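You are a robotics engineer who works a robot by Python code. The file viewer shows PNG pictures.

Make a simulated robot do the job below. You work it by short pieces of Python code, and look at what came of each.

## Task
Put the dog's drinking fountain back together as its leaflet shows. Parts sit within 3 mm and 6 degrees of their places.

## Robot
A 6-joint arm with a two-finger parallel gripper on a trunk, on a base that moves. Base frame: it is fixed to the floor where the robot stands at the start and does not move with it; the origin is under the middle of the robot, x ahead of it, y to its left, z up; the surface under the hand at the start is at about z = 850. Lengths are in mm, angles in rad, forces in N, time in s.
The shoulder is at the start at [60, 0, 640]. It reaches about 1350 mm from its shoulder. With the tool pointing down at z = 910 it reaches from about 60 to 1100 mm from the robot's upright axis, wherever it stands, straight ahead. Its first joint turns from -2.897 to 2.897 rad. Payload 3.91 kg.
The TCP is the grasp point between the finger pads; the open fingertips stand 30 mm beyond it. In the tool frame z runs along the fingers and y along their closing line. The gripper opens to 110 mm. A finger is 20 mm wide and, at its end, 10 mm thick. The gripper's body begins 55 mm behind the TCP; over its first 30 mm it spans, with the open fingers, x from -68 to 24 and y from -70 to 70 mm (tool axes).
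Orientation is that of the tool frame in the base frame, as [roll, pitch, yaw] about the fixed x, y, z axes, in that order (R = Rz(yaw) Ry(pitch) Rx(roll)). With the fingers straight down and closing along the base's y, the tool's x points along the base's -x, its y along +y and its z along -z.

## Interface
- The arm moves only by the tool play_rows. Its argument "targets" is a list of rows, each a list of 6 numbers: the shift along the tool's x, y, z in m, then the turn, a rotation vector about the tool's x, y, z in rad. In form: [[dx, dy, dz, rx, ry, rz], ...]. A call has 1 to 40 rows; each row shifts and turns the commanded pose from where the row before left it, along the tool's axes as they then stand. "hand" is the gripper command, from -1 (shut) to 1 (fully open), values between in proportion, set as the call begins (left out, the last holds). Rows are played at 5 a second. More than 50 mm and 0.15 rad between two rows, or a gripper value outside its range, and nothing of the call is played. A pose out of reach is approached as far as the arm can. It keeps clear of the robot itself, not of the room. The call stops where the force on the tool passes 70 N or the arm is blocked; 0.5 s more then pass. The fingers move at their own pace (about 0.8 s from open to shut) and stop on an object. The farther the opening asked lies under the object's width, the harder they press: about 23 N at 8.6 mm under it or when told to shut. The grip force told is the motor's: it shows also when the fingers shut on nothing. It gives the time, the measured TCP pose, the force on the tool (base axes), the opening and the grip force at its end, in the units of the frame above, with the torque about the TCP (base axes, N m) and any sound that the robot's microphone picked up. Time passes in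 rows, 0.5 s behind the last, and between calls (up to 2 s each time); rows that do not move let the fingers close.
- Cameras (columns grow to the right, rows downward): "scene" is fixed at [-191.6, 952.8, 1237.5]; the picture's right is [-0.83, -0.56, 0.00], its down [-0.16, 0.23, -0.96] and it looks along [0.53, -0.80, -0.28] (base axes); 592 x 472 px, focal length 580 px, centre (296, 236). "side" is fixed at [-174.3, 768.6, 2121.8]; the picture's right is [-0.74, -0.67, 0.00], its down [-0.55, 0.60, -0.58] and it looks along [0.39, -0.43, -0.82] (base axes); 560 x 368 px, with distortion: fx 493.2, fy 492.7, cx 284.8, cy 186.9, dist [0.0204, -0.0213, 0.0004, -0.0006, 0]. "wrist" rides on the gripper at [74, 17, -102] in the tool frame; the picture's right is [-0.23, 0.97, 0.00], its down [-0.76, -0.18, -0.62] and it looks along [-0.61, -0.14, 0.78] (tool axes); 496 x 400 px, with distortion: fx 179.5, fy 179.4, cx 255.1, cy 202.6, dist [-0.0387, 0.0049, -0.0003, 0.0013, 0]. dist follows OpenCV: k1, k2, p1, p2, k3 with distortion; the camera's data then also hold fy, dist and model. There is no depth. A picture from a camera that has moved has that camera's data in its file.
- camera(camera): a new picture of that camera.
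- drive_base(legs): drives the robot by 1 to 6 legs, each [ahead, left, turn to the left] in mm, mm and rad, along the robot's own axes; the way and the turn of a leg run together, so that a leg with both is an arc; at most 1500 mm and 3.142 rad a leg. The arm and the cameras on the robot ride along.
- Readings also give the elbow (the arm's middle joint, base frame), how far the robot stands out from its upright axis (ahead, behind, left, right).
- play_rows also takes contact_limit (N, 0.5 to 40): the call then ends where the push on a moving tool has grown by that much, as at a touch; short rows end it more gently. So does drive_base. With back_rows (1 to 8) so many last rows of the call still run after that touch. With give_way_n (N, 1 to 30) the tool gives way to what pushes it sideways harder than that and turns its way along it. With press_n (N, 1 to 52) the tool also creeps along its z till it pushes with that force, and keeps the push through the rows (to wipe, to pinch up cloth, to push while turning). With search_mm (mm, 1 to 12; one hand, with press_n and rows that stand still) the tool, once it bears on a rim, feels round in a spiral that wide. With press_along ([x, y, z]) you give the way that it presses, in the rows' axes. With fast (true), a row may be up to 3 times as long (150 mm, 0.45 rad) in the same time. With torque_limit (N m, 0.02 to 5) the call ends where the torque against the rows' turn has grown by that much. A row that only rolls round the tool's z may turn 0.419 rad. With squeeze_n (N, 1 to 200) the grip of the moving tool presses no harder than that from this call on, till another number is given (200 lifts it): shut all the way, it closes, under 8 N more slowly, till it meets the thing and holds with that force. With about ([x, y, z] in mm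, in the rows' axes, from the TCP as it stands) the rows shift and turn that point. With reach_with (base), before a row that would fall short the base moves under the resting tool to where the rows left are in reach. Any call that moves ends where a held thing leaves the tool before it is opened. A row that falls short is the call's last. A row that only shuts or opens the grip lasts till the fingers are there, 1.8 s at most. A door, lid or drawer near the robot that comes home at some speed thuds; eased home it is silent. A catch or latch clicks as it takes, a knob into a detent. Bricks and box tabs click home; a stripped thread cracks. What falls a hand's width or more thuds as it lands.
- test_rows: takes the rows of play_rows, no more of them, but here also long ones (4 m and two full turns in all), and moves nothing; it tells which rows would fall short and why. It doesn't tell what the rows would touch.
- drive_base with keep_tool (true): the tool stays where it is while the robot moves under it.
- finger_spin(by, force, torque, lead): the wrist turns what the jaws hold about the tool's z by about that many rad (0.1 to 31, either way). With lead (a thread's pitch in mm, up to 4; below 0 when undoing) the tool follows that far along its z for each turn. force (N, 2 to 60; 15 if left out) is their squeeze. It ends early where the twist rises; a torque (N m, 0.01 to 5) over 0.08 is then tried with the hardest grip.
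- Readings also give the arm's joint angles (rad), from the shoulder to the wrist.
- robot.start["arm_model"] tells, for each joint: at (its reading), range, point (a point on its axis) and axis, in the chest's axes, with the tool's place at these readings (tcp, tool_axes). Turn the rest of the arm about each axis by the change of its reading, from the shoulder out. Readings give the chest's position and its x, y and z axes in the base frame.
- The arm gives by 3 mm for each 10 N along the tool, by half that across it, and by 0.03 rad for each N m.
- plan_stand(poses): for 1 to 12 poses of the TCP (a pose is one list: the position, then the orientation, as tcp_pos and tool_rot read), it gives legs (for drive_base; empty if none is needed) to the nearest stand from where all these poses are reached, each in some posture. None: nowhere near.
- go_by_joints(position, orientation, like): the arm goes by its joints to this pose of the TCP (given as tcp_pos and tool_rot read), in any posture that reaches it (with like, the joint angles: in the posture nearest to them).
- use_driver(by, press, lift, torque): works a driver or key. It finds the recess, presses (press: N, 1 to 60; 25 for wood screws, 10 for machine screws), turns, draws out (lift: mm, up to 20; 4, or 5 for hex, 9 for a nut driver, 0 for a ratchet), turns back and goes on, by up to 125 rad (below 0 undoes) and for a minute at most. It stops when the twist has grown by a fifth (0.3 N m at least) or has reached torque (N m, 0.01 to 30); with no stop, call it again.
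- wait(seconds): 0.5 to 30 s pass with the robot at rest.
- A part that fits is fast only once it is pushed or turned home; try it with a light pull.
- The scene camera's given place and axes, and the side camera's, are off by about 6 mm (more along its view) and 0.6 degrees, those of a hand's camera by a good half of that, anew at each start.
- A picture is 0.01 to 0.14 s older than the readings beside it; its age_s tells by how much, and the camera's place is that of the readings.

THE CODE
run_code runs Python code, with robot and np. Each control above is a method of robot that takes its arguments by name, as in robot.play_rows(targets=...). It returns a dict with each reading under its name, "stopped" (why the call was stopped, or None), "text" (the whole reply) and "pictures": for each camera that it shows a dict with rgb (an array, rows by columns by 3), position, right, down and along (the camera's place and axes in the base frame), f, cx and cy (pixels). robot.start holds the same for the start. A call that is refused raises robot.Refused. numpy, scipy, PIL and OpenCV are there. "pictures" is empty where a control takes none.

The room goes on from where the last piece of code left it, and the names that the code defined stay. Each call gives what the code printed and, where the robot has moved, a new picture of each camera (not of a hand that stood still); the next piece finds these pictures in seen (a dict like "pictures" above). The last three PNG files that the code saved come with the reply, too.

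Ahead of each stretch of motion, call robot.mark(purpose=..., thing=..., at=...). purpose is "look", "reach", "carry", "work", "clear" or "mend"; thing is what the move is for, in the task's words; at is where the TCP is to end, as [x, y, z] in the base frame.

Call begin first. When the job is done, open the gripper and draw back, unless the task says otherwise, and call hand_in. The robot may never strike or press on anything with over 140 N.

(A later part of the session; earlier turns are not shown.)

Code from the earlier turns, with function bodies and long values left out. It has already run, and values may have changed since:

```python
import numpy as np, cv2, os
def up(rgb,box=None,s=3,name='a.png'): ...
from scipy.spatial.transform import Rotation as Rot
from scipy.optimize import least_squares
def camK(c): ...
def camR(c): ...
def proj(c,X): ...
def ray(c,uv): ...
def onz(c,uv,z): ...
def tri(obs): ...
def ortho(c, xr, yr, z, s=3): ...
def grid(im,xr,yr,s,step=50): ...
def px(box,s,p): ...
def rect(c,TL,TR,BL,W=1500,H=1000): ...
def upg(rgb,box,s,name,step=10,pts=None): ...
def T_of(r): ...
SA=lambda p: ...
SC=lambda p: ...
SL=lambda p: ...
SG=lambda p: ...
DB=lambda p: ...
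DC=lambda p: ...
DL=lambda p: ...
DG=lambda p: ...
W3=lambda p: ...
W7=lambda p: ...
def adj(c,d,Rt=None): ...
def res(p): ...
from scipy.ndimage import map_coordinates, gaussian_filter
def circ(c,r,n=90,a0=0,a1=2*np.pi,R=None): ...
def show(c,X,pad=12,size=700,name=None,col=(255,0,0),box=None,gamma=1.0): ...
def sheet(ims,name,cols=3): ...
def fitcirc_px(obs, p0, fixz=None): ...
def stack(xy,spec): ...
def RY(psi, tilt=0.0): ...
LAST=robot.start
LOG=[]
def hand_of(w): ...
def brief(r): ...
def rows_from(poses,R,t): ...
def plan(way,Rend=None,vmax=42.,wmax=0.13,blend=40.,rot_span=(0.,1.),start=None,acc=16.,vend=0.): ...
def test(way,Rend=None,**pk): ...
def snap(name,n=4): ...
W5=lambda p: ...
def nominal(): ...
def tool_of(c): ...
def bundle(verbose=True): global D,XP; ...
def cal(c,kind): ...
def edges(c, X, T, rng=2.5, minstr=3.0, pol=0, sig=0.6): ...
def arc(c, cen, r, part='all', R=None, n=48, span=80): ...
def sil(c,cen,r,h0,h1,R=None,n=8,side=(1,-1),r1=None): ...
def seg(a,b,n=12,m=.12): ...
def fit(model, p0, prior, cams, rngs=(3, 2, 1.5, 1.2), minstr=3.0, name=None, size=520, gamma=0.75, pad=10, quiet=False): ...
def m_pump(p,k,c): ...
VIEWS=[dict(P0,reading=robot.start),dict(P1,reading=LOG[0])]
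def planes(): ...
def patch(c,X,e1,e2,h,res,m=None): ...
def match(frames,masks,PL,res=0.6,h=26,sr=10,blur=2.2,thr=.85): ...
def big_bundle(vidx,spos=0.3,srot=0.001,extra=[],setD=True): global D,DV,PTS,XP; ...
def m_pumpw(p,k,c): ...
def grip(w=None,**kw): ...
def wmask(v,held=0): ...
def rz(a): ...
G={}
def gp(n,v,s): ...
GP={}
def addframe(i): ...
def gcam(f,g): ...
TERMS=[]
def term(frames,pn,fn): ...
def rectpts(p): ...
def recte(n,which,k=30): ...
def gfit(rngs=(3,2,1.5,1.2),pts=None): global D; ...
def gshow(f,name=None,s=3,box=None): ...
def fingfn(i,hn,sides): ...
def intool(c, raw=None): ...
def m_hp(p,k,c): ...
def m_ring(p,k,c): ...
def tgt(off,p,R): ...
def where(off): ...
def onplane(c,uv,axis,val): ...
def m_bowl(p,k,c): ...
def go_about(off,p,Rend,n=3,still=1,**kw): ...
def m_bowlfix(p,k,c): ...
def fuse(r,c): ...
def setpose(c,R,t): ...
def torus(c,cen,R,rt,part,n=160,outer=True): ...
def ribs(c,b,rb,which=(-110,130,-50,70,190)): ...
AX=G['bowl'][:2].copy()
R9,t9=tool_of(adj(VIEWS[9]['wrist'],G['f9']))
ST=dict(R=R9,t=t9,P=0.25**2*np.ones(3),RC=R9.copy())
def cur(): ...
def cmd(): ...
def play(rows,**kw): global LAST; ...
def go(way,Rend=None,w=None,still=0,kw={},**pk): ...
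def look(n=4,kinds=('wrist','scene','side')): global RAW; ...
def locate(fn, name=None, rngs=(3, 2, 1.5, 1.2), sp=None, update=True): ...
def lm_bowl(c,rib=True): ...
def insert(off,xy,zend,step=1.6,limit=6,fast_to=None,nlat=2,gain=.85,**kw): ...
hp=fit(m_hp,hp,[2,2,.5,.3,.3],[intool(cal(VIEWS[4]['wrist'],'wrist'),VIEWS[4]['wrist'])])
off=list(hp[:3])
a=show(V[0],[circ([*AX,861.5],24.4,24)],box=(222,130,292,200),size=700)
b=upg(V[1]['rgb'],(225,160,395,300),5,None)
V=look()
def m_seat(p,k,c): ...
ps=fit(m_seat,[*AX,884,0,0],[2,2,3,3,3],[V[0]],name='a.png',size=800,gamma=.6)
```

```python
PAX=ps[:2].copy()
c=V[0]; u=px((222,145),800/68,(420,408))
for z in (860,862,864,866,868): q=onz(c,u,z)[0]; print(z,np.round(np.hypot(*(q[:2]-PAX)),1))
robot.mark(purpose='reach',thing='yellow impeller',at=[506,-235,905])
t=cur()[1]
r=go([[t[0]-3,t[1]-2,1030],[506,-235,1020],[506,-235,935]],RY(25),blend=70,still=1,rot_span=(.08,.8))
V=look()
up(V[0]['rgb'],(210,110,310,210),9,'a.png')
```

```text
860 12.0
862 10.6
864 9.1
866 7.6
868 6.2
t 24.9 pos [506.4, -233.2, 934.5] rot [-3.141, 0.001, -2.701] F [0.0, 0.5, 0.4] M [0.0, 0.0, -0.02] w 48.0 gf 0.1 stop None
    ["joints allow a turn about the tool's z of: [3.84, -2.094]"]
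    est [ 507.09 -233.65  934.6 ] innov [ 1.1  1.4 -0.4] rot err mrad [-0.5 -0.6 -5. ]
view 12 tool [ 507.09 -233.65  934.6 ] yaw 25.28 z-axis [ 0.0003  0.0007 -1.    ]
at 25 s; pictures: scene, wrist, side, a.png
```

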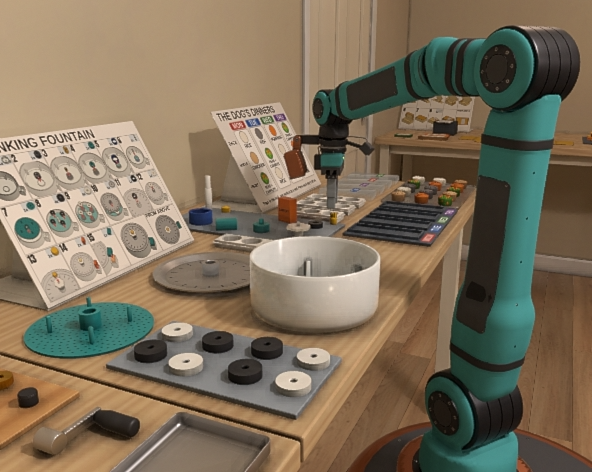

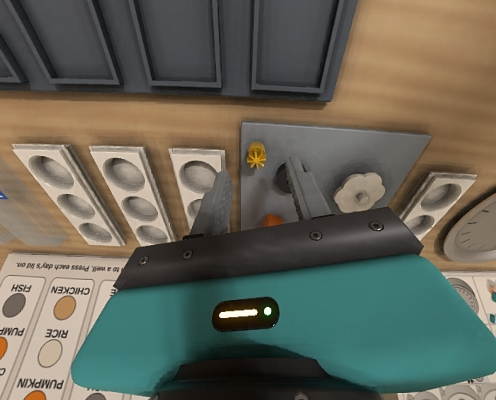

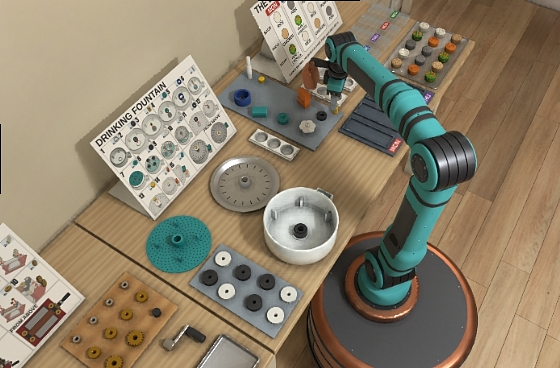

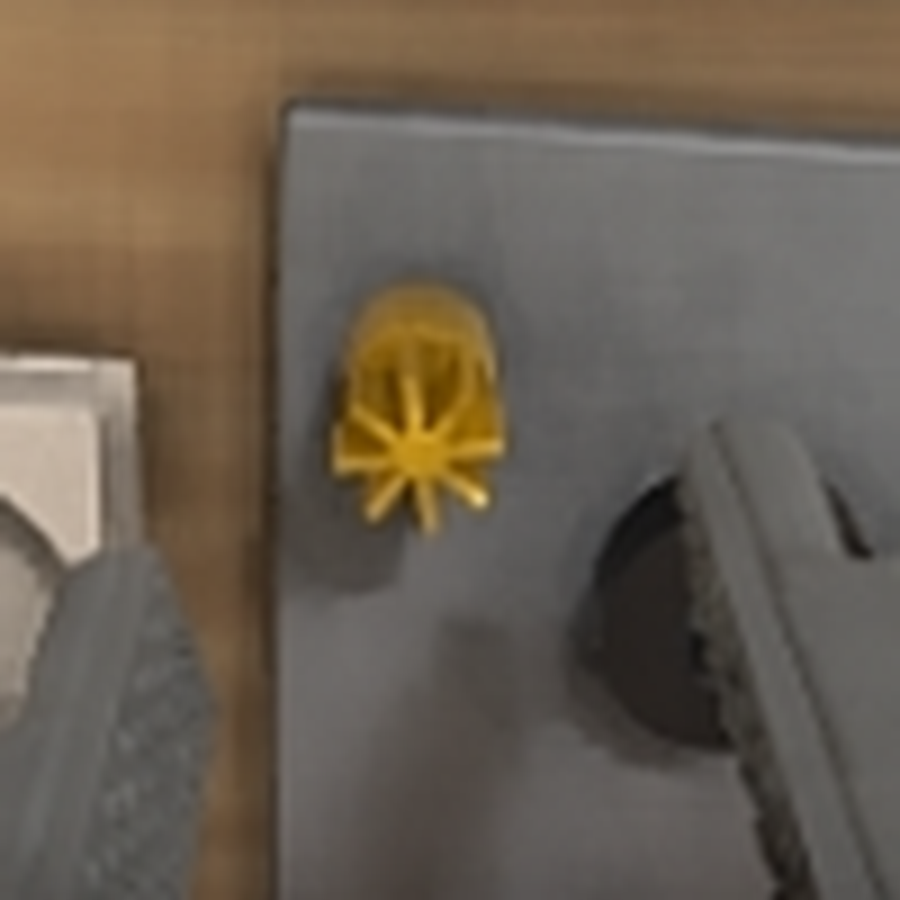

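```python
ZM=855.6
tips_px=[px((210,110),9,p) for p in [(335,465),(505,447),(370,520),(487,505),(431,533),(350,405),(470,393),(408,370)]]
for z in (883,884,885,886):
    Q=onz(V[0],tips_px,z); print(z,np.round(Q.mean(0),2),np.round(np.linalg.norm(Q-Q.mean(0),axis=1).mean(),2))
def m_imp(p,k,c):
    x,y,r,zt,zc=p
    if k==0: return [arc(c,[x,y,ZM],r,'near',span=70,n=40),sil(c,[x,y,0],r,ZM+2,zc,n=5)]
    if k==1: return [sil(c,[x,y,0],r,ZM+3,zc,n=4),arc(c,[x,y,ZM],r,'near',span=40,n=10)]
    return [sil(c,[x,y,0],r,ZM+3,zc+6,n=4)]
pi=fit(m_imp,[506,-235,8,884,869],[2,2,1,1,.1],[V[0],cal(VIEWS[11]['scene'],'scene'),cal(VIEWS[11]['side'],'side')],name='a.png',gamma=1)
```

```text
883 [ 505.24 -235.21  883.  ] 9.09
884 [ 504.78 -235.32  884.  ] 9.03
885 [ 504.32 -235.43  885.  ] 8.97
886 [ 503.86 -235.54  886.  ] 8.92
fit [505.28, -234.82, 8.32, 884.0, 869.0] sd [0.18, 0.11, 0.12, 1.0, 0.1] n 43 med 0.1
at 25 s; pictures: a.png
```

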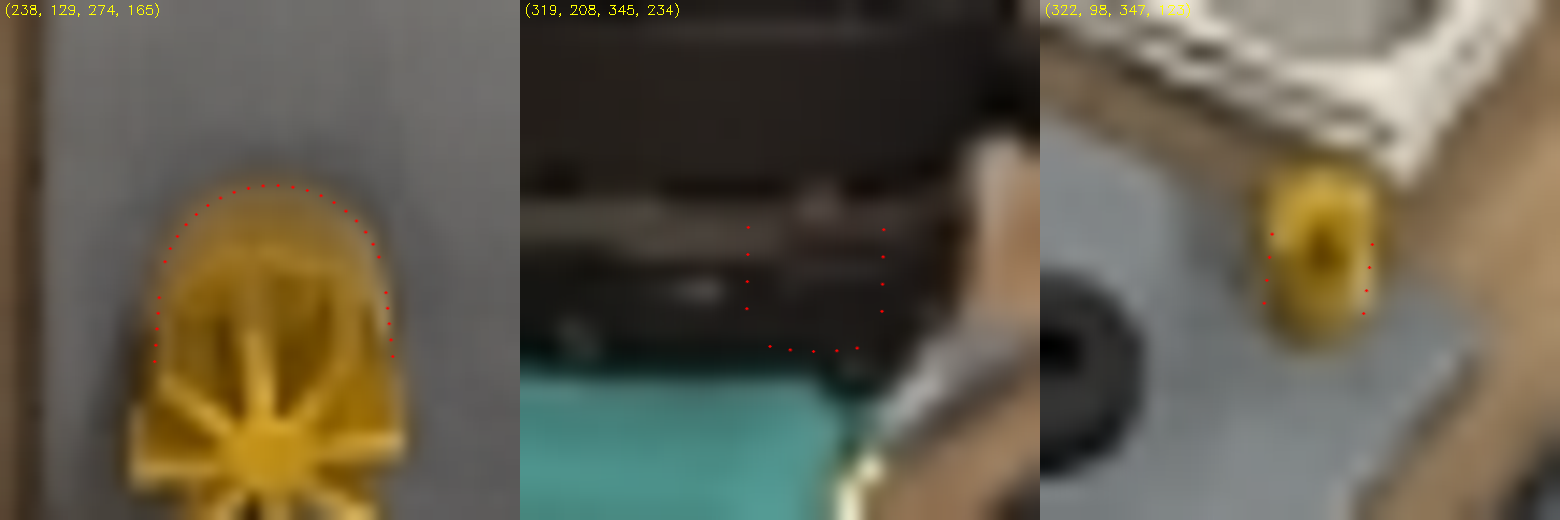

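```python
r=go([[505.1,-235.1,904.8]],RY(25),w=28,vmax=14,acc=8)
r=grip()
V=look(); zg=cur()[1][2]
up(V[0]['rgb'],(210,130,310,220),9,'a.png')
```

```text
t 26.1 pos [506.1, -236.7, 904.3] rot [3.14, -0.001, -2.701] F [-0.3, 0.4, 0.0] M [0.01, 0.0, 0.0] w 27.8 gf 0.1 stop None
    ["joints allow a turn about the tool's z of: [3.84, -2.094]"]
    est [ 505.46 -235.78  904.36] innov [ 0.6 -1.1 -0.7] rot err mrad [-1.5  1.7 -4.1]
t 26.9 pos [506.0, -236.6, 904.3] rot [3.14, -0.001, -2.702] F [0.8, 0.3, 0.5] M [0.02, -0.05, 0.03] w 16.2 gf 23.1 stop None
    ['mean force: [0.22, -0.31, 0.22]', "joints allow a turn about the tool's z of: [3.84, -2.094]"]
    est [ 505.29 -236.23  904.57] innov [-0.4 -1.1  0.5] rot err mrad [-1.   0.3 -2.9]
view 13 tool [ 505.29 -236.23  904.57] yaw 25.2 z-axis [-0.0015  0.0007 -1.    ]
at 27 s; pictures: scene, wrist, side, a.png
```

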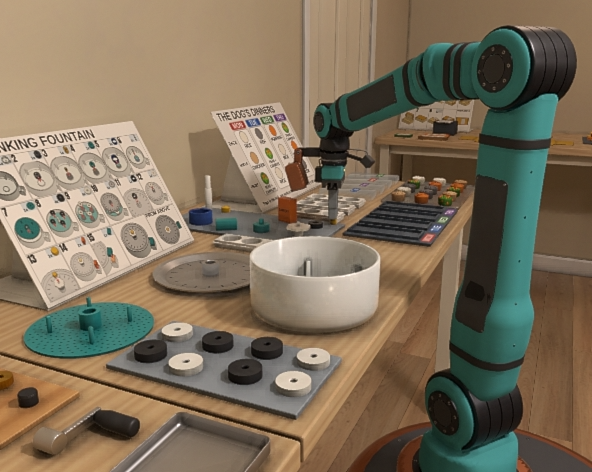

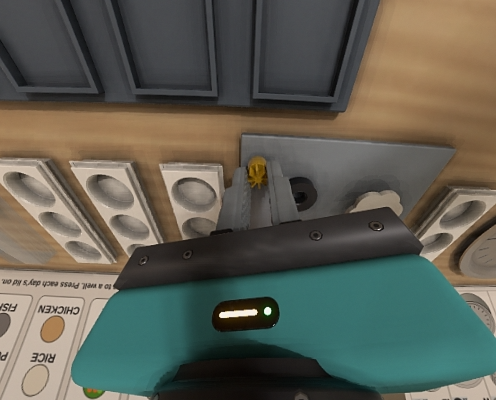

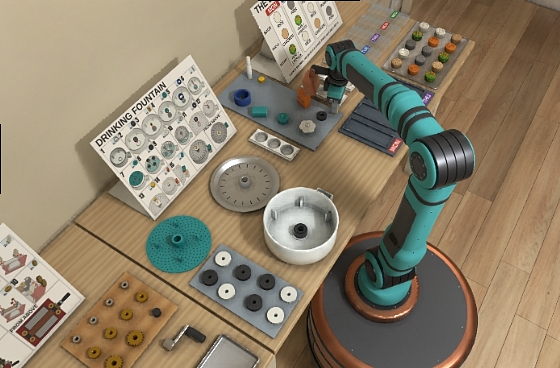

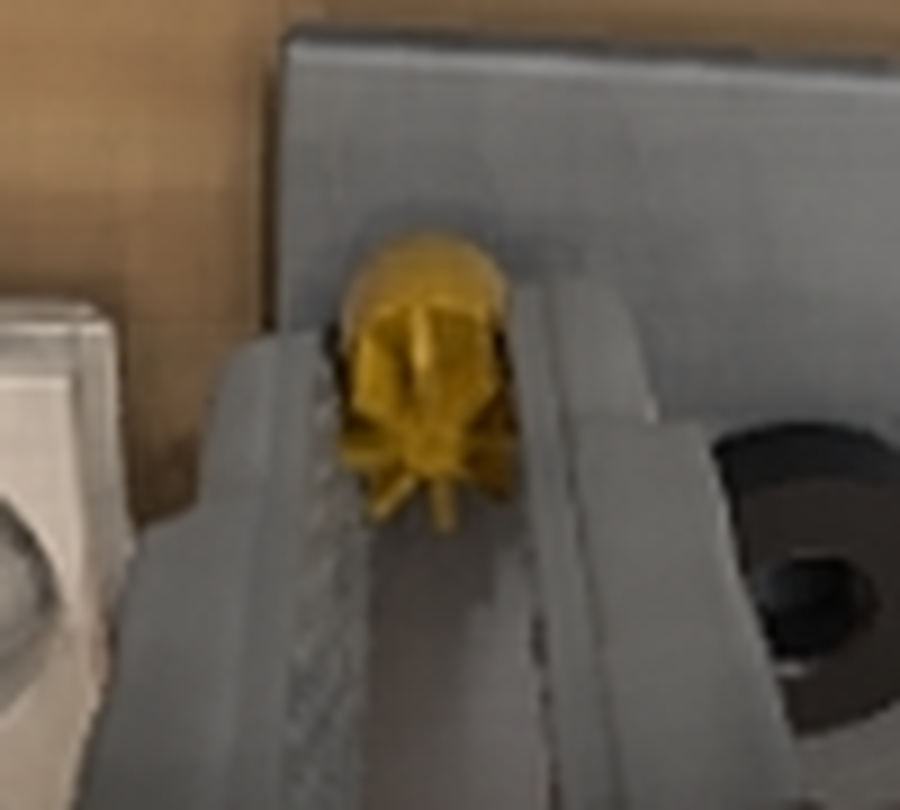

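```python
zb=zg-ZM
robot.mark(purpose='carry',thing='yellow impeller into the pump body',at=[279.4,207.2,915])
t=cur()[1]
r=go([[t[0],t[1],1030],[*PAX,1040],[*PAX,896+zb]],RY(25),blend=70,still=1)
V=look(); V[0]=locate(lm_bowl)
def m_top(p,k,c):
    o=np.array(p[:3]); return [arc(c,o,14.28,(-95,95),n=70),arc(c,o-[0,0,4],19.88,(-75,75),n=70)]
pt=fit(m_top,[*PAX,883.8],[2,2,.3],[V[0]])
def m_hi(p,k,c):
    x,y,z,r=p; return [arc(c,[x,y,z],r,'near',span=80,n=40),sil(c,[x,y,0],r,z-2,z-12,n=5)]
hi=fit(m_hi,[0,0,zb,8.4],[2,2,.3,.3],[intool(V[0])],rngs=(2,1.5,1.2))
Q=intool(V[0]); a=show(V[0],[e[0] for e in m_top(pt,0,V[0])],box=(222,125,292,195),size=750); b=show(Q,[e[0] for e in m_hi(hi,0,Q)]+[circ([hi[0],hi[1],hi[2]-28],8.7,16)],box=(222,125,292,195),size=750)
sheet([a,b],'a.png',2); print(where(hi[:3]))
```

```text
t 31.1 pos [276.8, 206.2, 942.5] rot [3.14, -0.001, -2.702] F [-1.1, 0.2, -0.1] M [-0.01, -0.02, -0.01] w 16.2 gf 22.9 stop None
    ["joints allow a turn about the tool's z of: [2.618, -3.316]"]
    est [276.87 206.59 943.24] innov [-2.6 -0.6 -1.8] rot err mrad [-0.5  1.4 -3.5]
view 14 tool [276.87 206.59 943.24] yaw 25.2 z-axis [-0.0015 -0.0001 -1.    ]
located [277.66 206.89 943.96] shift [0.79 0.3  0.73] n 196 med 0.11
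fit [279.23, 207.2, 883.9] sd [0.13, 0.09, 0.34] n 54 med 0.09
fit [-0.19, -0.6, 48.96, 8.52] sd [0.23, 0.1, 0.3, 0.13] n 34 med 0.12
[278.05 206.42 895.  ]
at 31 s; pictures: scene, wrist, side, a.png
```

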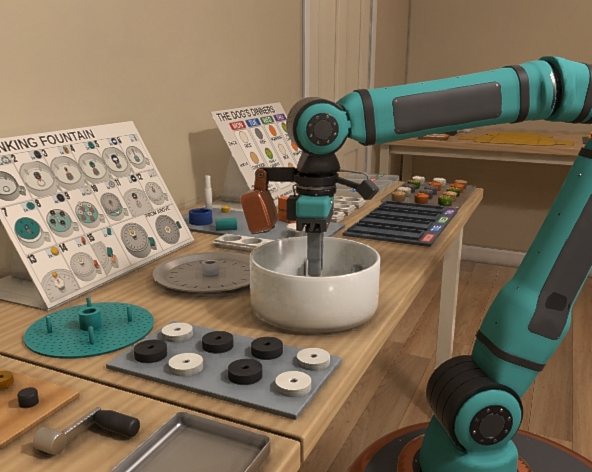

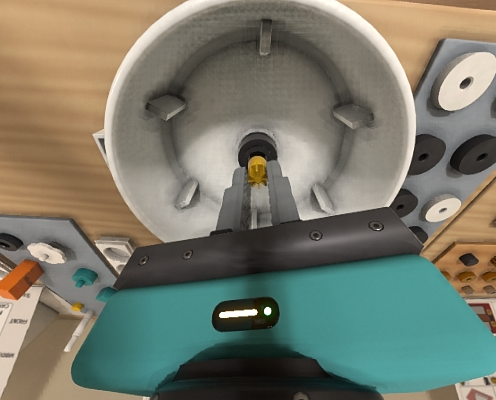

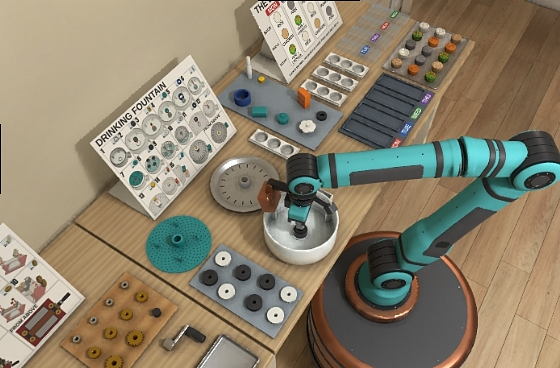

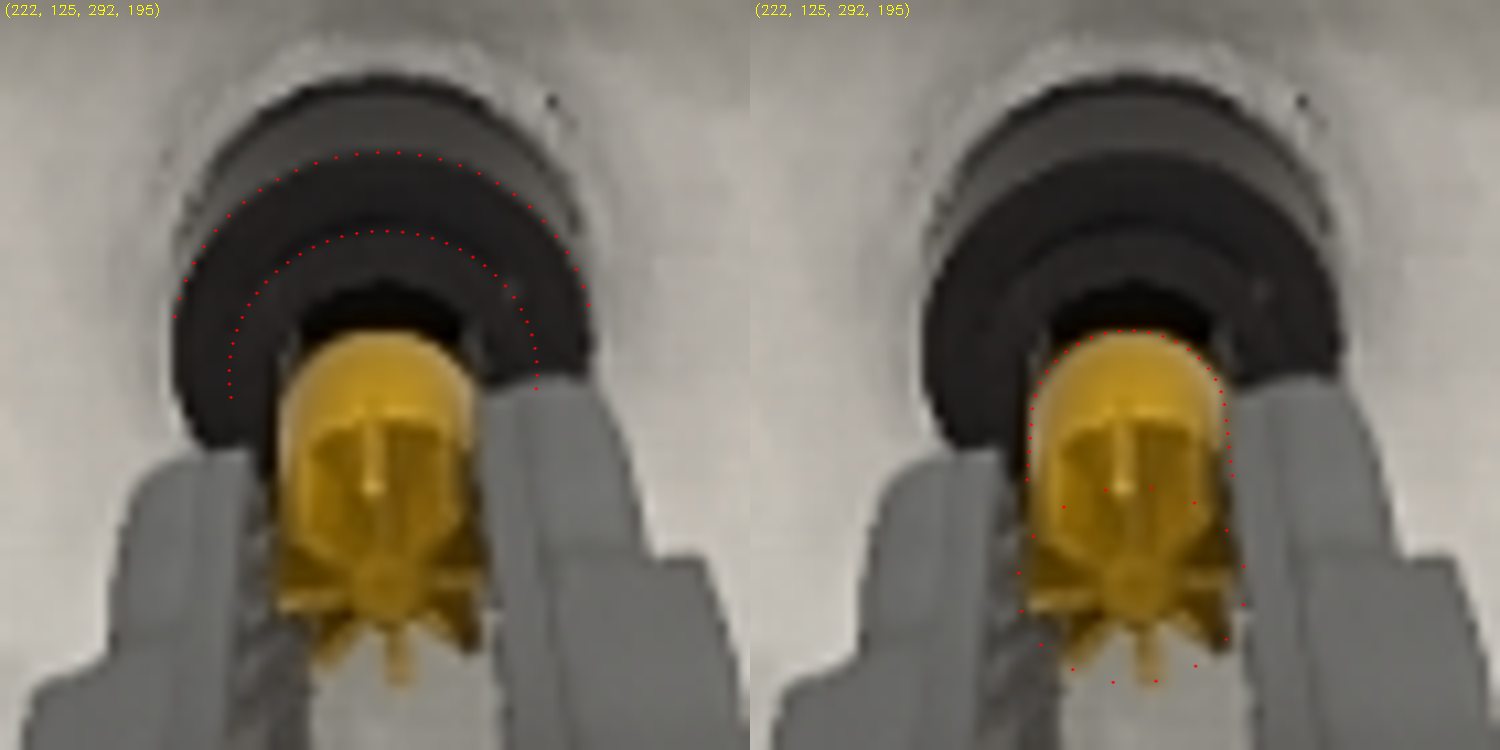

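```python
off=list(hi[:3])
r=insert(off,pt[:2],886.5,step=2.2,limit=4,nlat=2,gain=.9)
V=look(); V[0]=locate(lm_bowl)
pt=fit(m_top,[*PAX,883.8],[2,2,.3],[V[0]]); print(where(off),np.round(where(off)[:2]-pt[:2],2))
show(V[0],[e[0] for e in m_top(pt,0,V[0])],box=(222,125,292,195),size=750,name='a.png');
```

```text
lateral [1.06 0.7 ]
t 32.4 pos [279.5, 207.6, 934.6] rot [3.14, -0.001, -2.702] F [0.0, -0.6, -0.2] M [0.0, 0.0, 0.0] w 16.2 gf 22.6 stop None
    ["joints allow a turn about the tool's z of: [2.618, -3.316]"]
    est [278.96 207.34 935.33] innov [ 0.6 -0.6 -0.4] rot err mrad [-0.4  0.3 -3. ]
part at [279.35 206.89 886.37]
view 15 tool [278.96 207.34 935.33] yaw 25.19 z-axis [-0.0006  0.0002 -1.    ]
located [279.46 207.24 935.38] shift [ 0.5  -0.1   0.05] n 183 med 0.11
fit [279.28, 207.15, 883.85] sd [0.12, 0.09, 0.3] n 56 med 0.09
[279.89 206.79 886.42] [ 0.61 -0.36]
at 32 s; pictures: scene, wrist, side, a.png
```

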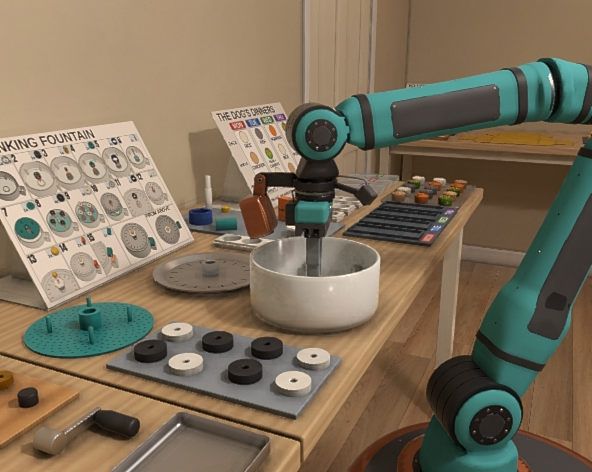

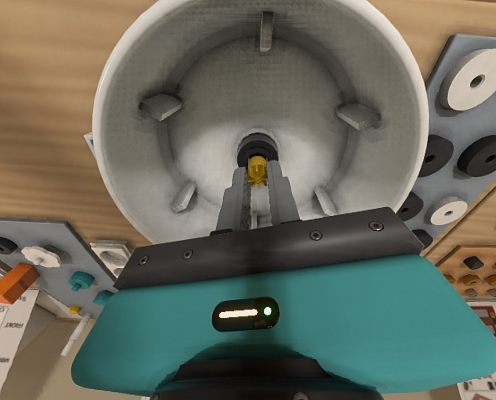

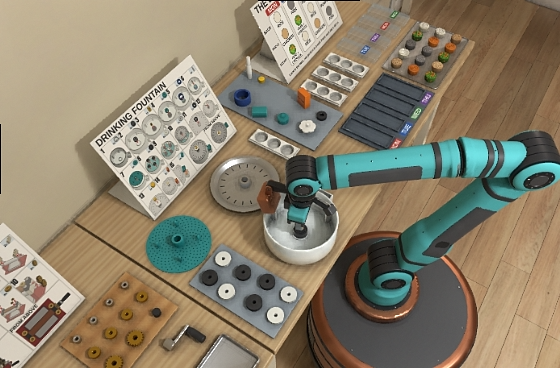

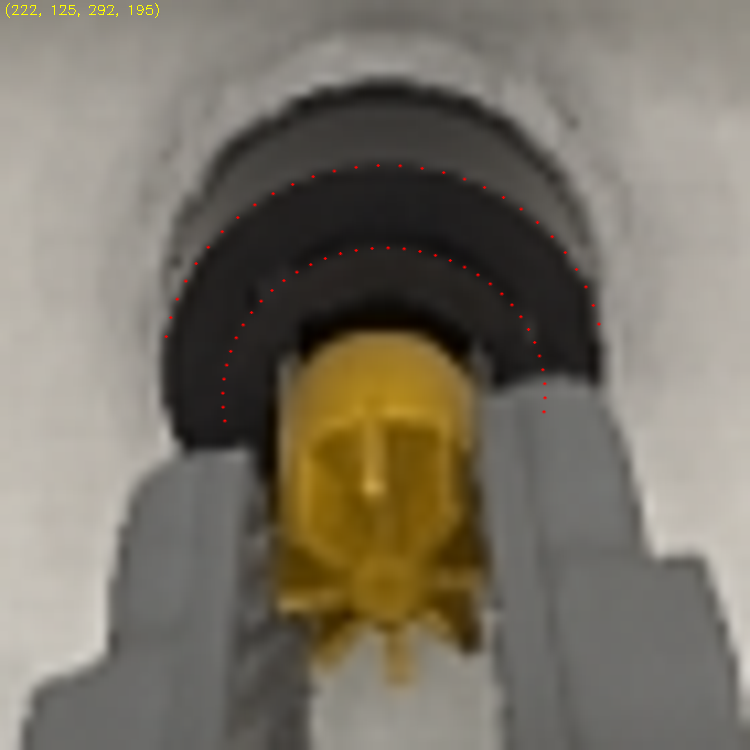

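```python
r=insert(off,pt[:2],865.6,step=1.8,limit=6,nlat=1,gain=.7)
V=look(); V[0]=locate(lm_bowl); print(where(off))
show(V[0],[e[0] for e in m_top(pt,0,V[0])],box=(222,135,292,205),size=750,name='a.png');
```

```text
lateral [-0.43  0.25]
t 35.6 pos [279.8, 207.6, 916.4] rot [3.14, -0.001, -2.702] F [0.0, 1.5, 0.3] M [0.02, -0.02, 0.0] w 16.2 gf 23.3 stop stopped in row 12: the force on the tool changed by as much as was asked; the commanded pose now lies on the row's line, as far along as the tool got
    ["joints allow a turn about the tool's z of: [2.618, -3.316]", 'heard: snap', "stopped in row 12: the force on the tool changed by as much as was asked; the commanded pose now lies on the row's line, as far along as the tool got"]
    est [279.14 207.48 916.08] innov [ 0.1 -0.   1.5] rot err mrad [-1.   0.5 -2.2]
part at [279.52 207.05 867.12]
view 16 tool [279.14 207.48 916.08] yaw 25.15 z-axis [-0.001   0.0007 -1.    ]
located [279.66 207.44 916.67] shift [ 0.51 -0.04  0.58] n 175 med 0.12
[280.05 206.99 867.71]
at 36 s; pictures: scene, wrist, side, a.png
```

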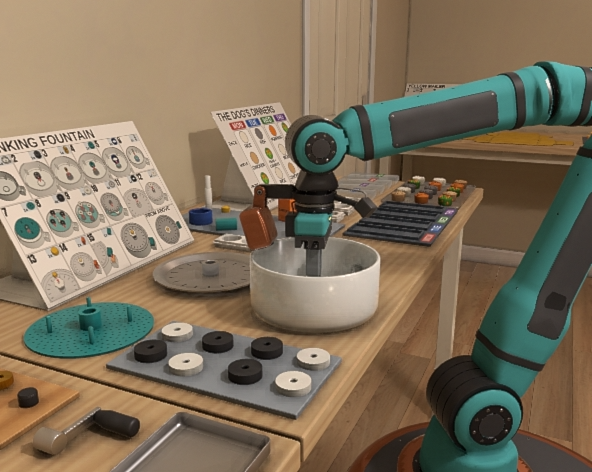

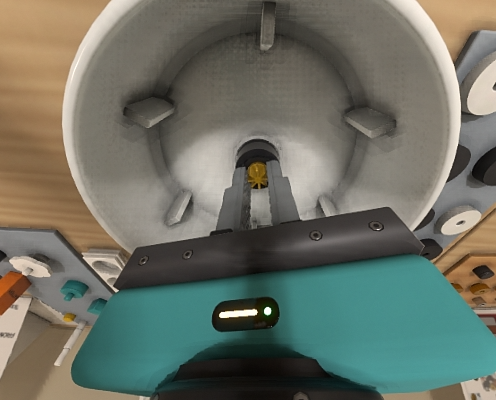

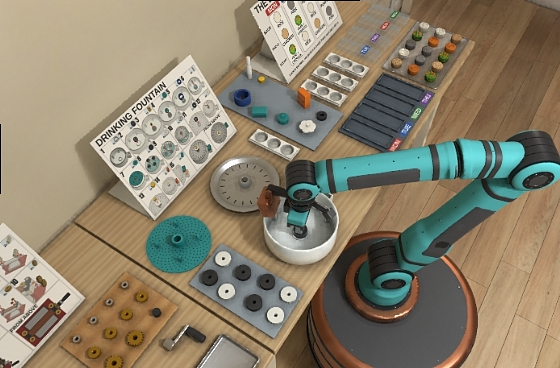

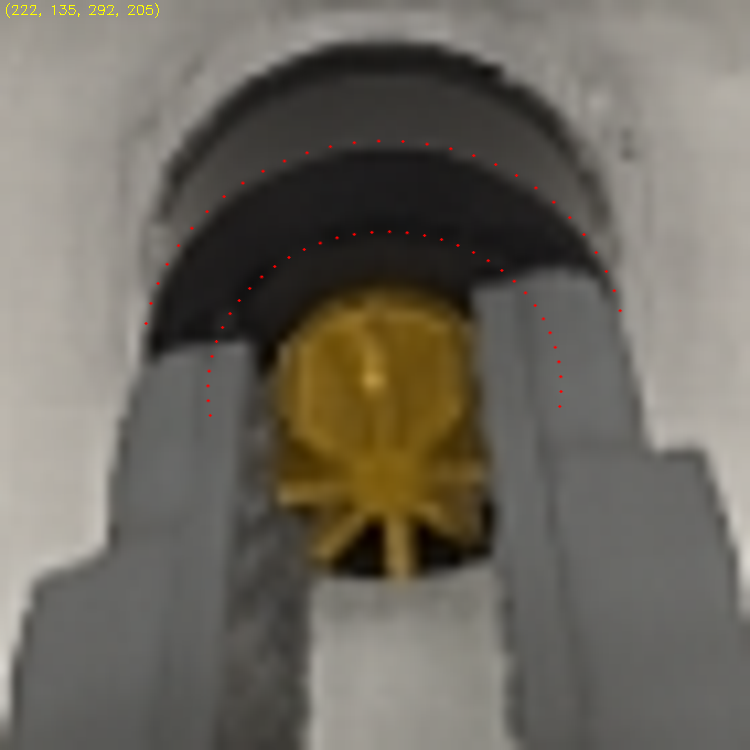

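```python
robot.mark(purpose='work',thing='press the impeller home',at=[279.5,207.4,914.5])
RC,t=cmd()
r=play(rows_from([(RC,t+[0,0,-d]) for d in (.8,1.6,2.4,2.4,2.4)],RC,t),contact_limit=12)
V=look(); V[0]=locate(lm_bowl); print(where(off))
show(V[0],[e[0] for e in m_top(pt,0,V[0])],box=(222,135,292,205),size=750,name='a.png');
```

```text
t 36.8 pos [279.3, 207.2, 916.1] rot [3.14, 0.0, -2.702] F [0.3, -1.4, 7.0] M [-0.03, -0.03, -0.02] w 16.2 gf 23.1 stop None
    ['mean force: [-0.3, -1.89, 6.12]', "joints allow a turn about the tool's z of: [2.618, -3.316]"]
    est [279.48 207.47 914.99] innov [-0.5  0.1  2.1] rot err mrad [-0.7  0.2 -2.8]
view 17 tool [279.48 207.47 914.99] yaw 25.18 z-axis [-0.0006  0.0005 -1.    ]
located [278.91 207.04 916.4 ] shift [-0.57 -0.44  1.41] n 172 med 0.14
[279.34 206.6  867.44]
at 37 s; pictures: scene, wrist, side, a.png
```

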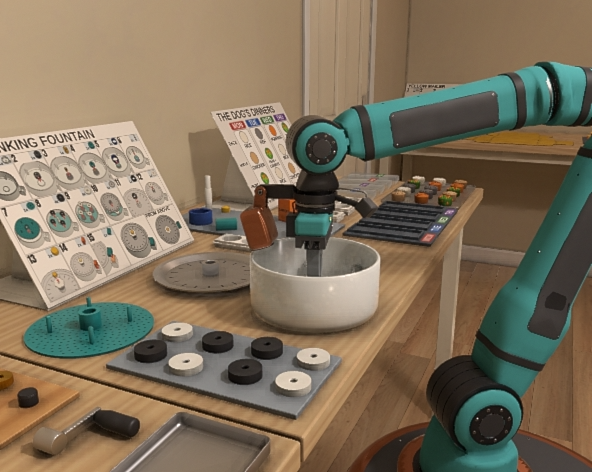

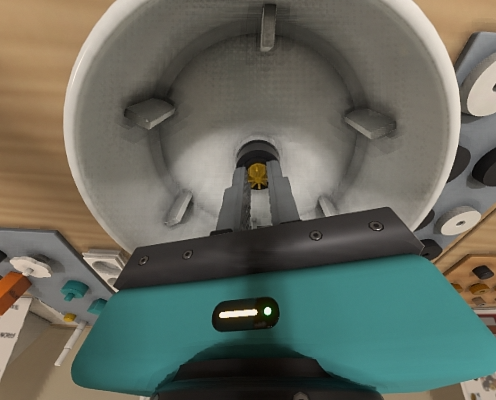

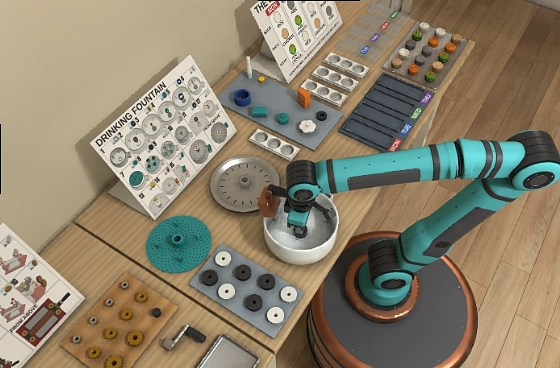

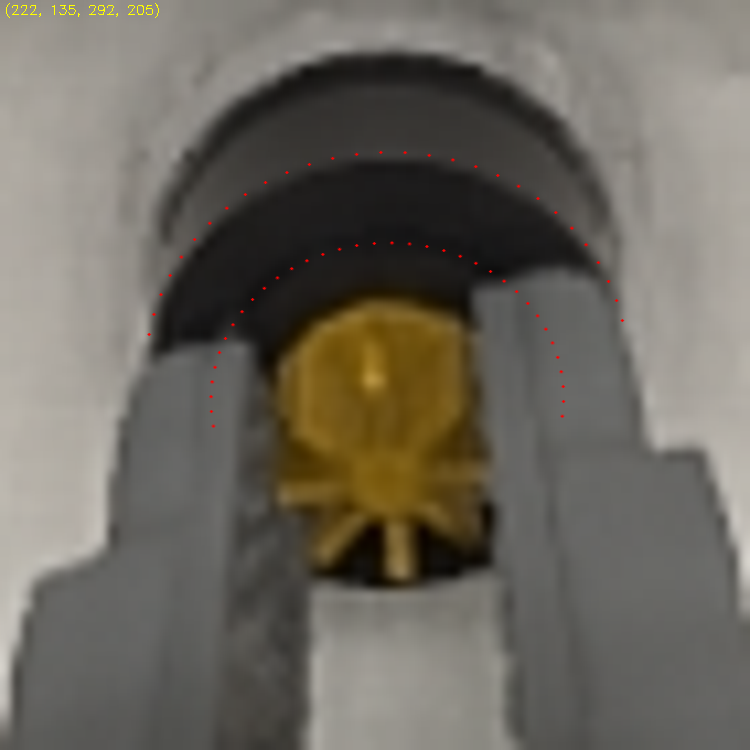

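```python
def release(w,lift=0.,n=2):
    RC,t=cmd()
    if lift==0: return grip(w)
    r=play(rows_from([(RC,t+[0,0,lift*(i+1)/n]) for i in range(n)],RC,t),hand=hand_of(w)); ST['t'][2]=ST['t'][2]-lift*.5; ST['P'][2]=1.; return r
robot.mark(purpose='clear',thing='yellow impeller',at=[279.4,207.2,917])
r=release(52,2.)
V=look(); V[0]=locate(lm_bowl)
pt=fit(m_top,[*PAX,883.8],[2,2,.3],[V[0]],name='a.png',size=700)
robot.mark(purpose='reach',thing='teal pump cover',at=[616,-88.3,890])
t=cur()[1]
r=go([[t[0],t[1],1030],[616,-88.3,1020],[616,-88.3,925]],RY(25),blend=70,still=1)
V=look()
def m_cov(p,k,c):
    x,y,zt,r,zn,rn=p
    return [arc(c,[x,y,zt],r,'far',span=85,n=60),arc(c,[x,y,zt],r,'near',span=75,n=50),arc(c,[x,y,ZM],r,'near',span=65,n=50),arc(c,[x,y,zn],rn,'far',span=80,n=20)]
pc=fit(m_cov,[616,-88.3,873,19.7,884.3,5.7],[3,3,.5,.5,1,.5],[V[0]],name='b.png',size=700)
```

```text
t 38.1 pos [279.7, 207.8, 915.3] rot [3.14, -0.001, -2.702] F [0.5, -0.1, 0.0] M [-0.05, -0.01, -0.01] w 52.3 gf 0.1 stop None
    ["joints allow a turn about the tool's z of: [2.618, -3.316]"]
    est [278.92 207.28 917.09] innov [ 0.   0.7 -3.7] rot err mrad [-1.4  1.4 -2.4]
view 18 tool [278.92 207.28 916.09] yaw 25.16 z-axis [-0.0021  0.0007 -1.    ]
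located [278.92 207.68 915.24] shift [-0.    0.4  -0.85] n 166 med 0.16
fit [279.79, 207.37, 884.04] sd [0.23, 0.08, 0.57] n 67 med 0.06
t 41.9 pos [615.7, -89.0, 925.9] rot [3.14, -0.003, -2.702] F [0.6, 0.0, -0.1] M [-0.01, 0.0, 0.01] w 52.3 gf 0.2 stop None
    ["joints allow a turn about the tool's z of: [3.491, -2.269]"]
    est [615.68 -88.27 926.42] innov [-0.3  0.   1.5] rot err mrad [-1.7  2.4 -2.2]
view 19 tool [615.68 -88.27 926.42] yaw 25.13 z-axis [-0.0029  0.0005 -1.    ]
fit [615.5, -88.93, 872.84, 19.91, 884.32, 6.07] sd [0.17, 0.11, 0.45, 0.12, 0.68, 0.29] n 89 med 0.13
at 42 s; pictures: scene, wrist, side, a.png, b.png
```

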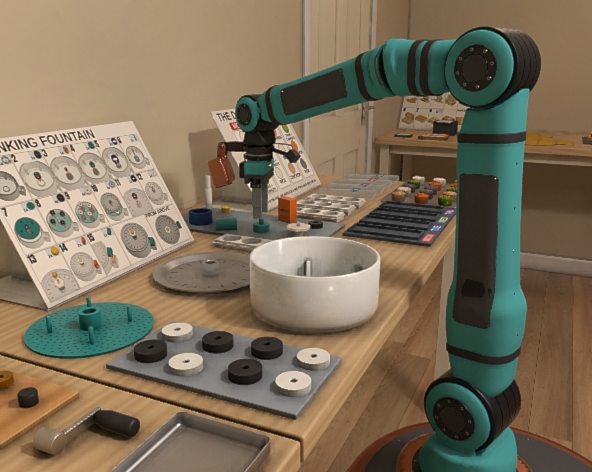

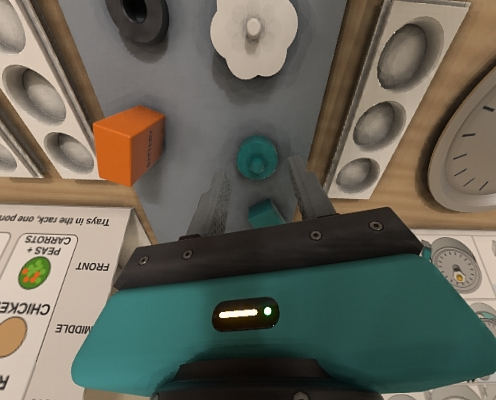

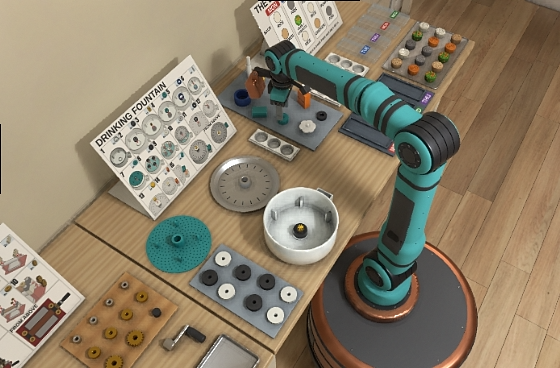

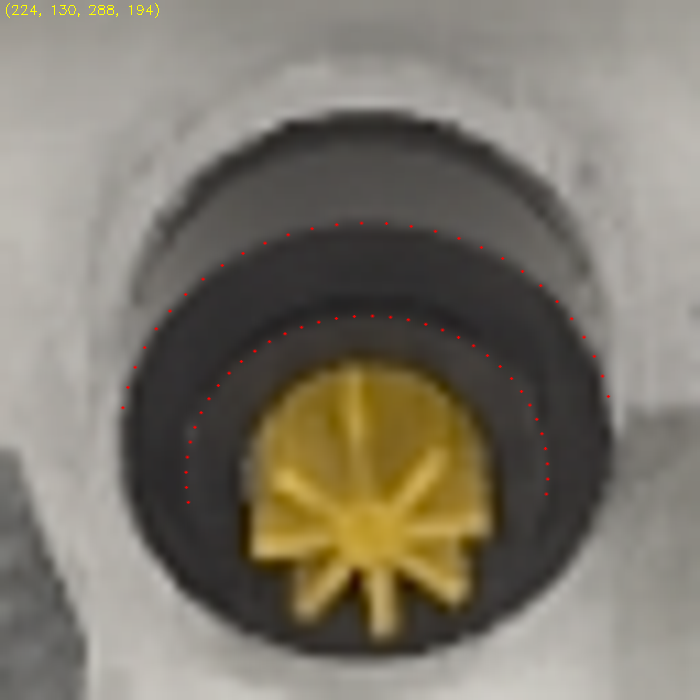

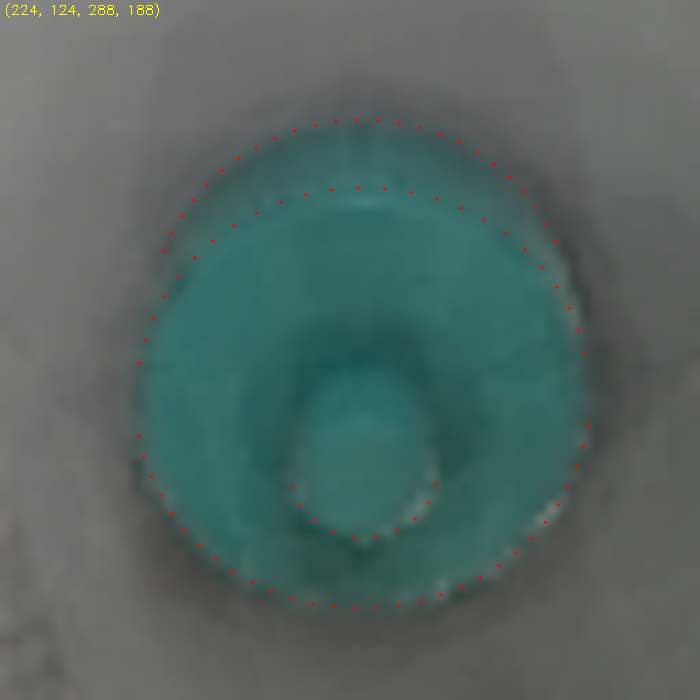

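```python
PAX=pt[:2].copy()
r=go([[pc[0],pc[1],890.3]],RY(25),vmax=14,acc=8)
r=grip()
V=look(); zb=cur()[1][2]-ZM
pc2=fit(m_cov,pc,[3,3,.5,.5,1,.5],[V[0]],name='b.png',size=700)
assert 36<r['gripper_width']<41
robot.mark(purpose='carry',thing='teal pump cover onto the pump body',at=[279.8,207.4,914])
t=cur()[1]
r=go([[t[0],t[1],1030],[*PAX,1040],[*PAX,910+zb]],RY(25),blend=70,still=1)
V=look(); V[0]=locate(lm_bowl)
def m_hc(p,k,c):
    x,y,z=p
    return [arc(c,[x,y,z-17.2],19.9,'far',span=45,n=40),arc(c,[x,y,z],19.9,'near',span=70,n=50),arc(c,[x,y,z-28.7],6,'far',span=80,n=20)]
Q=intool(V[0]); hc=fit(m_hc,[0,0,zb],[2,2,.4],[Q],rngs=(2,1.5,1.2))
def m_top2(p,k,c):
    o=np.array(p[:3]); return [arc(c,o-[0,0,4],19.88,(-70,70),n=70)]
pt=fit(m_top2,[*PAX,883.8],[2,2,.3],[V[0]])
a=show(V[0],[e[0] for e in m_top2(pt,0,V[0])],box=(217,120,297,210),size=750); b=show(Q,[e[0] for e in m_hc(hc,0,Q)],box=(217,120,297,210),size=750)
sheet([a,b],'a.png',2); print(where(hc[:3]))
```

```text
t 43.2 pos [615.3, -89.0, 891.2] rot [3.14, -0.001, -2.702] F [1.1, 0.2, 0.3] M [0.0, 0.04, 0.05] w 52.3 gf 0.1 stop None
    ["joints allow a turn about the tool's z of: [3.491, -2.269]"]
    est [615.42 -88.48 890.83] innov [-0.1  0.7  0.8] rot err mrad [-1.3  1.9 -2.9]
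t 44.3 pos [615.2, -88.4, 891.1] rot [3.14, -0.003, -2.702] F [0.5, 0.6, 1.0] M [0.0, 0.01, 0.0] w 38.9 gf 22.9 stop None
    ['mean force: [0.07, -0.09, 0.13]', "joints allow a turn about the tool's z of: [3.491, -2.269]"]
    est [615.37 -88.39 890.77] innov [-0.1  0.2 -0.2] rot err mrad [-1.1  3.6 -3.6]
view 20 tool [615.37 -88.39 890.77] yaw 25.19 z-axis [-0.0031 -0.     -1.    ]
fit [615.77, -88.5, 872.19, 20.08, 883.44, 6.45] sd [0.21, 0.11, 0.5, 0.16, 0.79, 0.43] n 82 med 0.11
t 48.4 pos [280.2, 205.6, 943.7] rot [3.14, -0.003, -2.702] F [-0.2, -0.1, 0.1] M [0.02, -0.01, -0.01] w 38.9 gf 23.0 stop None
    ["joints allow a turn about the tool's z of: [2.618, -3.316]"]
    est [280.22 205.77 943.92] innov [ 0.4 -1.6 -1.3] rot err mrad [-0.8  3.1 -2.9]
view 21 tool [280.22 205.77 943.92] yaw 25.17 z-axis [-0.0031 -0.0006 -1.    ]
located [280.22 205.91 943.89] shift [ 0.    0.13 -0.03] n 186 med 0.12
fit [-0.19, -0.16, 35.07] sd [0.15, 0.1, 0.25] n 55 med 0.11
fit [279.9, 207.37, 883.84] sd [0.12, 0.1, 0.31] n 30 med 0.06
[280.37 205.82 908.82]
at 48 s; pictures: scene, wrist, side, b.png, a.png
```

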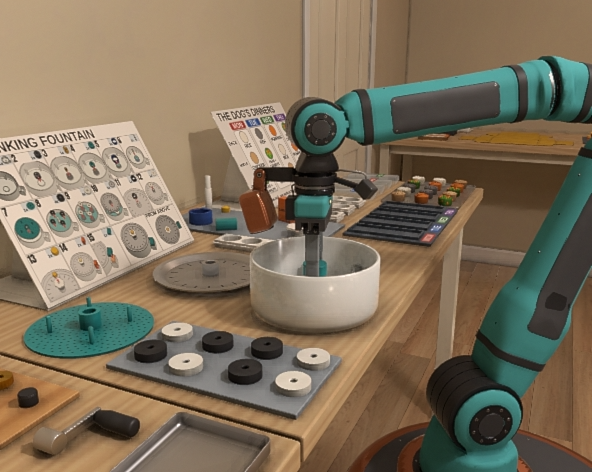

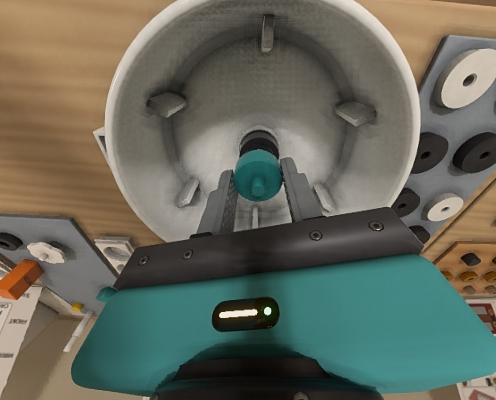

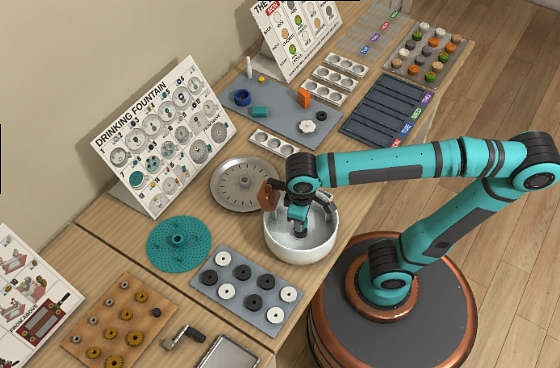

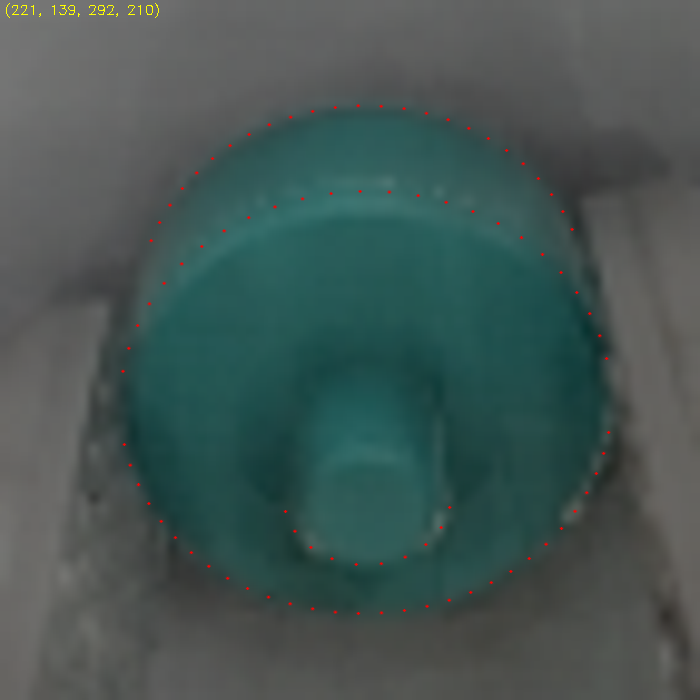

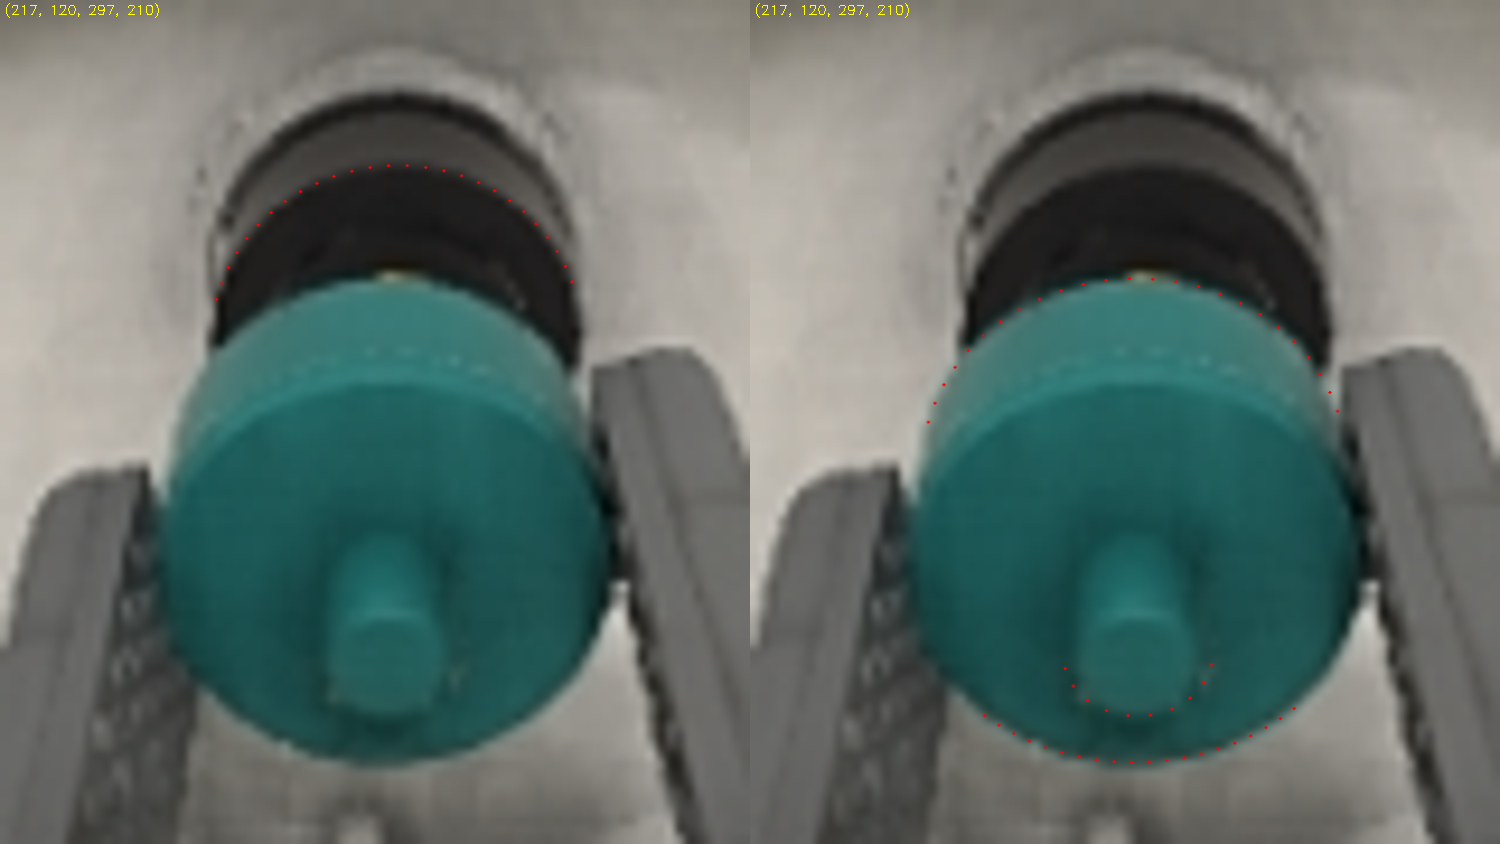

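```python
off=list(hc[:3])
r=insert(off,pt[:2],887,step=3.5,limit=5,nlat=2,gain=.9)
V=look(); V[0]=locate(lm_bowl)
pt=fit(m_top2,[*PAX,883.8],[2,2,.3],[V[0]]); print(where(off),np.round(where(off)[:2]-pt[:2],2))
show(V[0],[e[0] for e in m_top2(pt,0,V[0])],box=(217,120,297,210),size=750,name='a.png');
```

```text
lateral [-0.42  1.39]
t 50.4 pos [279.6, 207.9, 922.8] rot [3.14, -0.003, -2.702] F [0.3, 0.4, 0.1] M [0.0, 0.01, 0.0] w 38.9 gf 23.2 stop None
    ["joints allow a turn about the tool's z of: [2.618, -3.316]"]
    est [279.72 207.15 922.32] innov [-0.2 -0.3  0.6] rot err mrad [-0.6  2.8 -3.3]
part at [279.86 207.06 887.24]
view 22 tool [279.72 207.15 922.32] yaw 25.2 z-axis [-0.0031 -0.0007 -1.    ]
located [279.41 207.37 922.72] shift [-0.32  0.22  0.4 ] n 170 med 0.15
fit [279.74, 207.38, 883.9] sd [0.15, 0.15, 0.35] n 30 med 0.13
[279.56 207.28 887.64] [-0.18 -0.1 ]
at 50 s; pictures: scene, wrist, side, a.png
```

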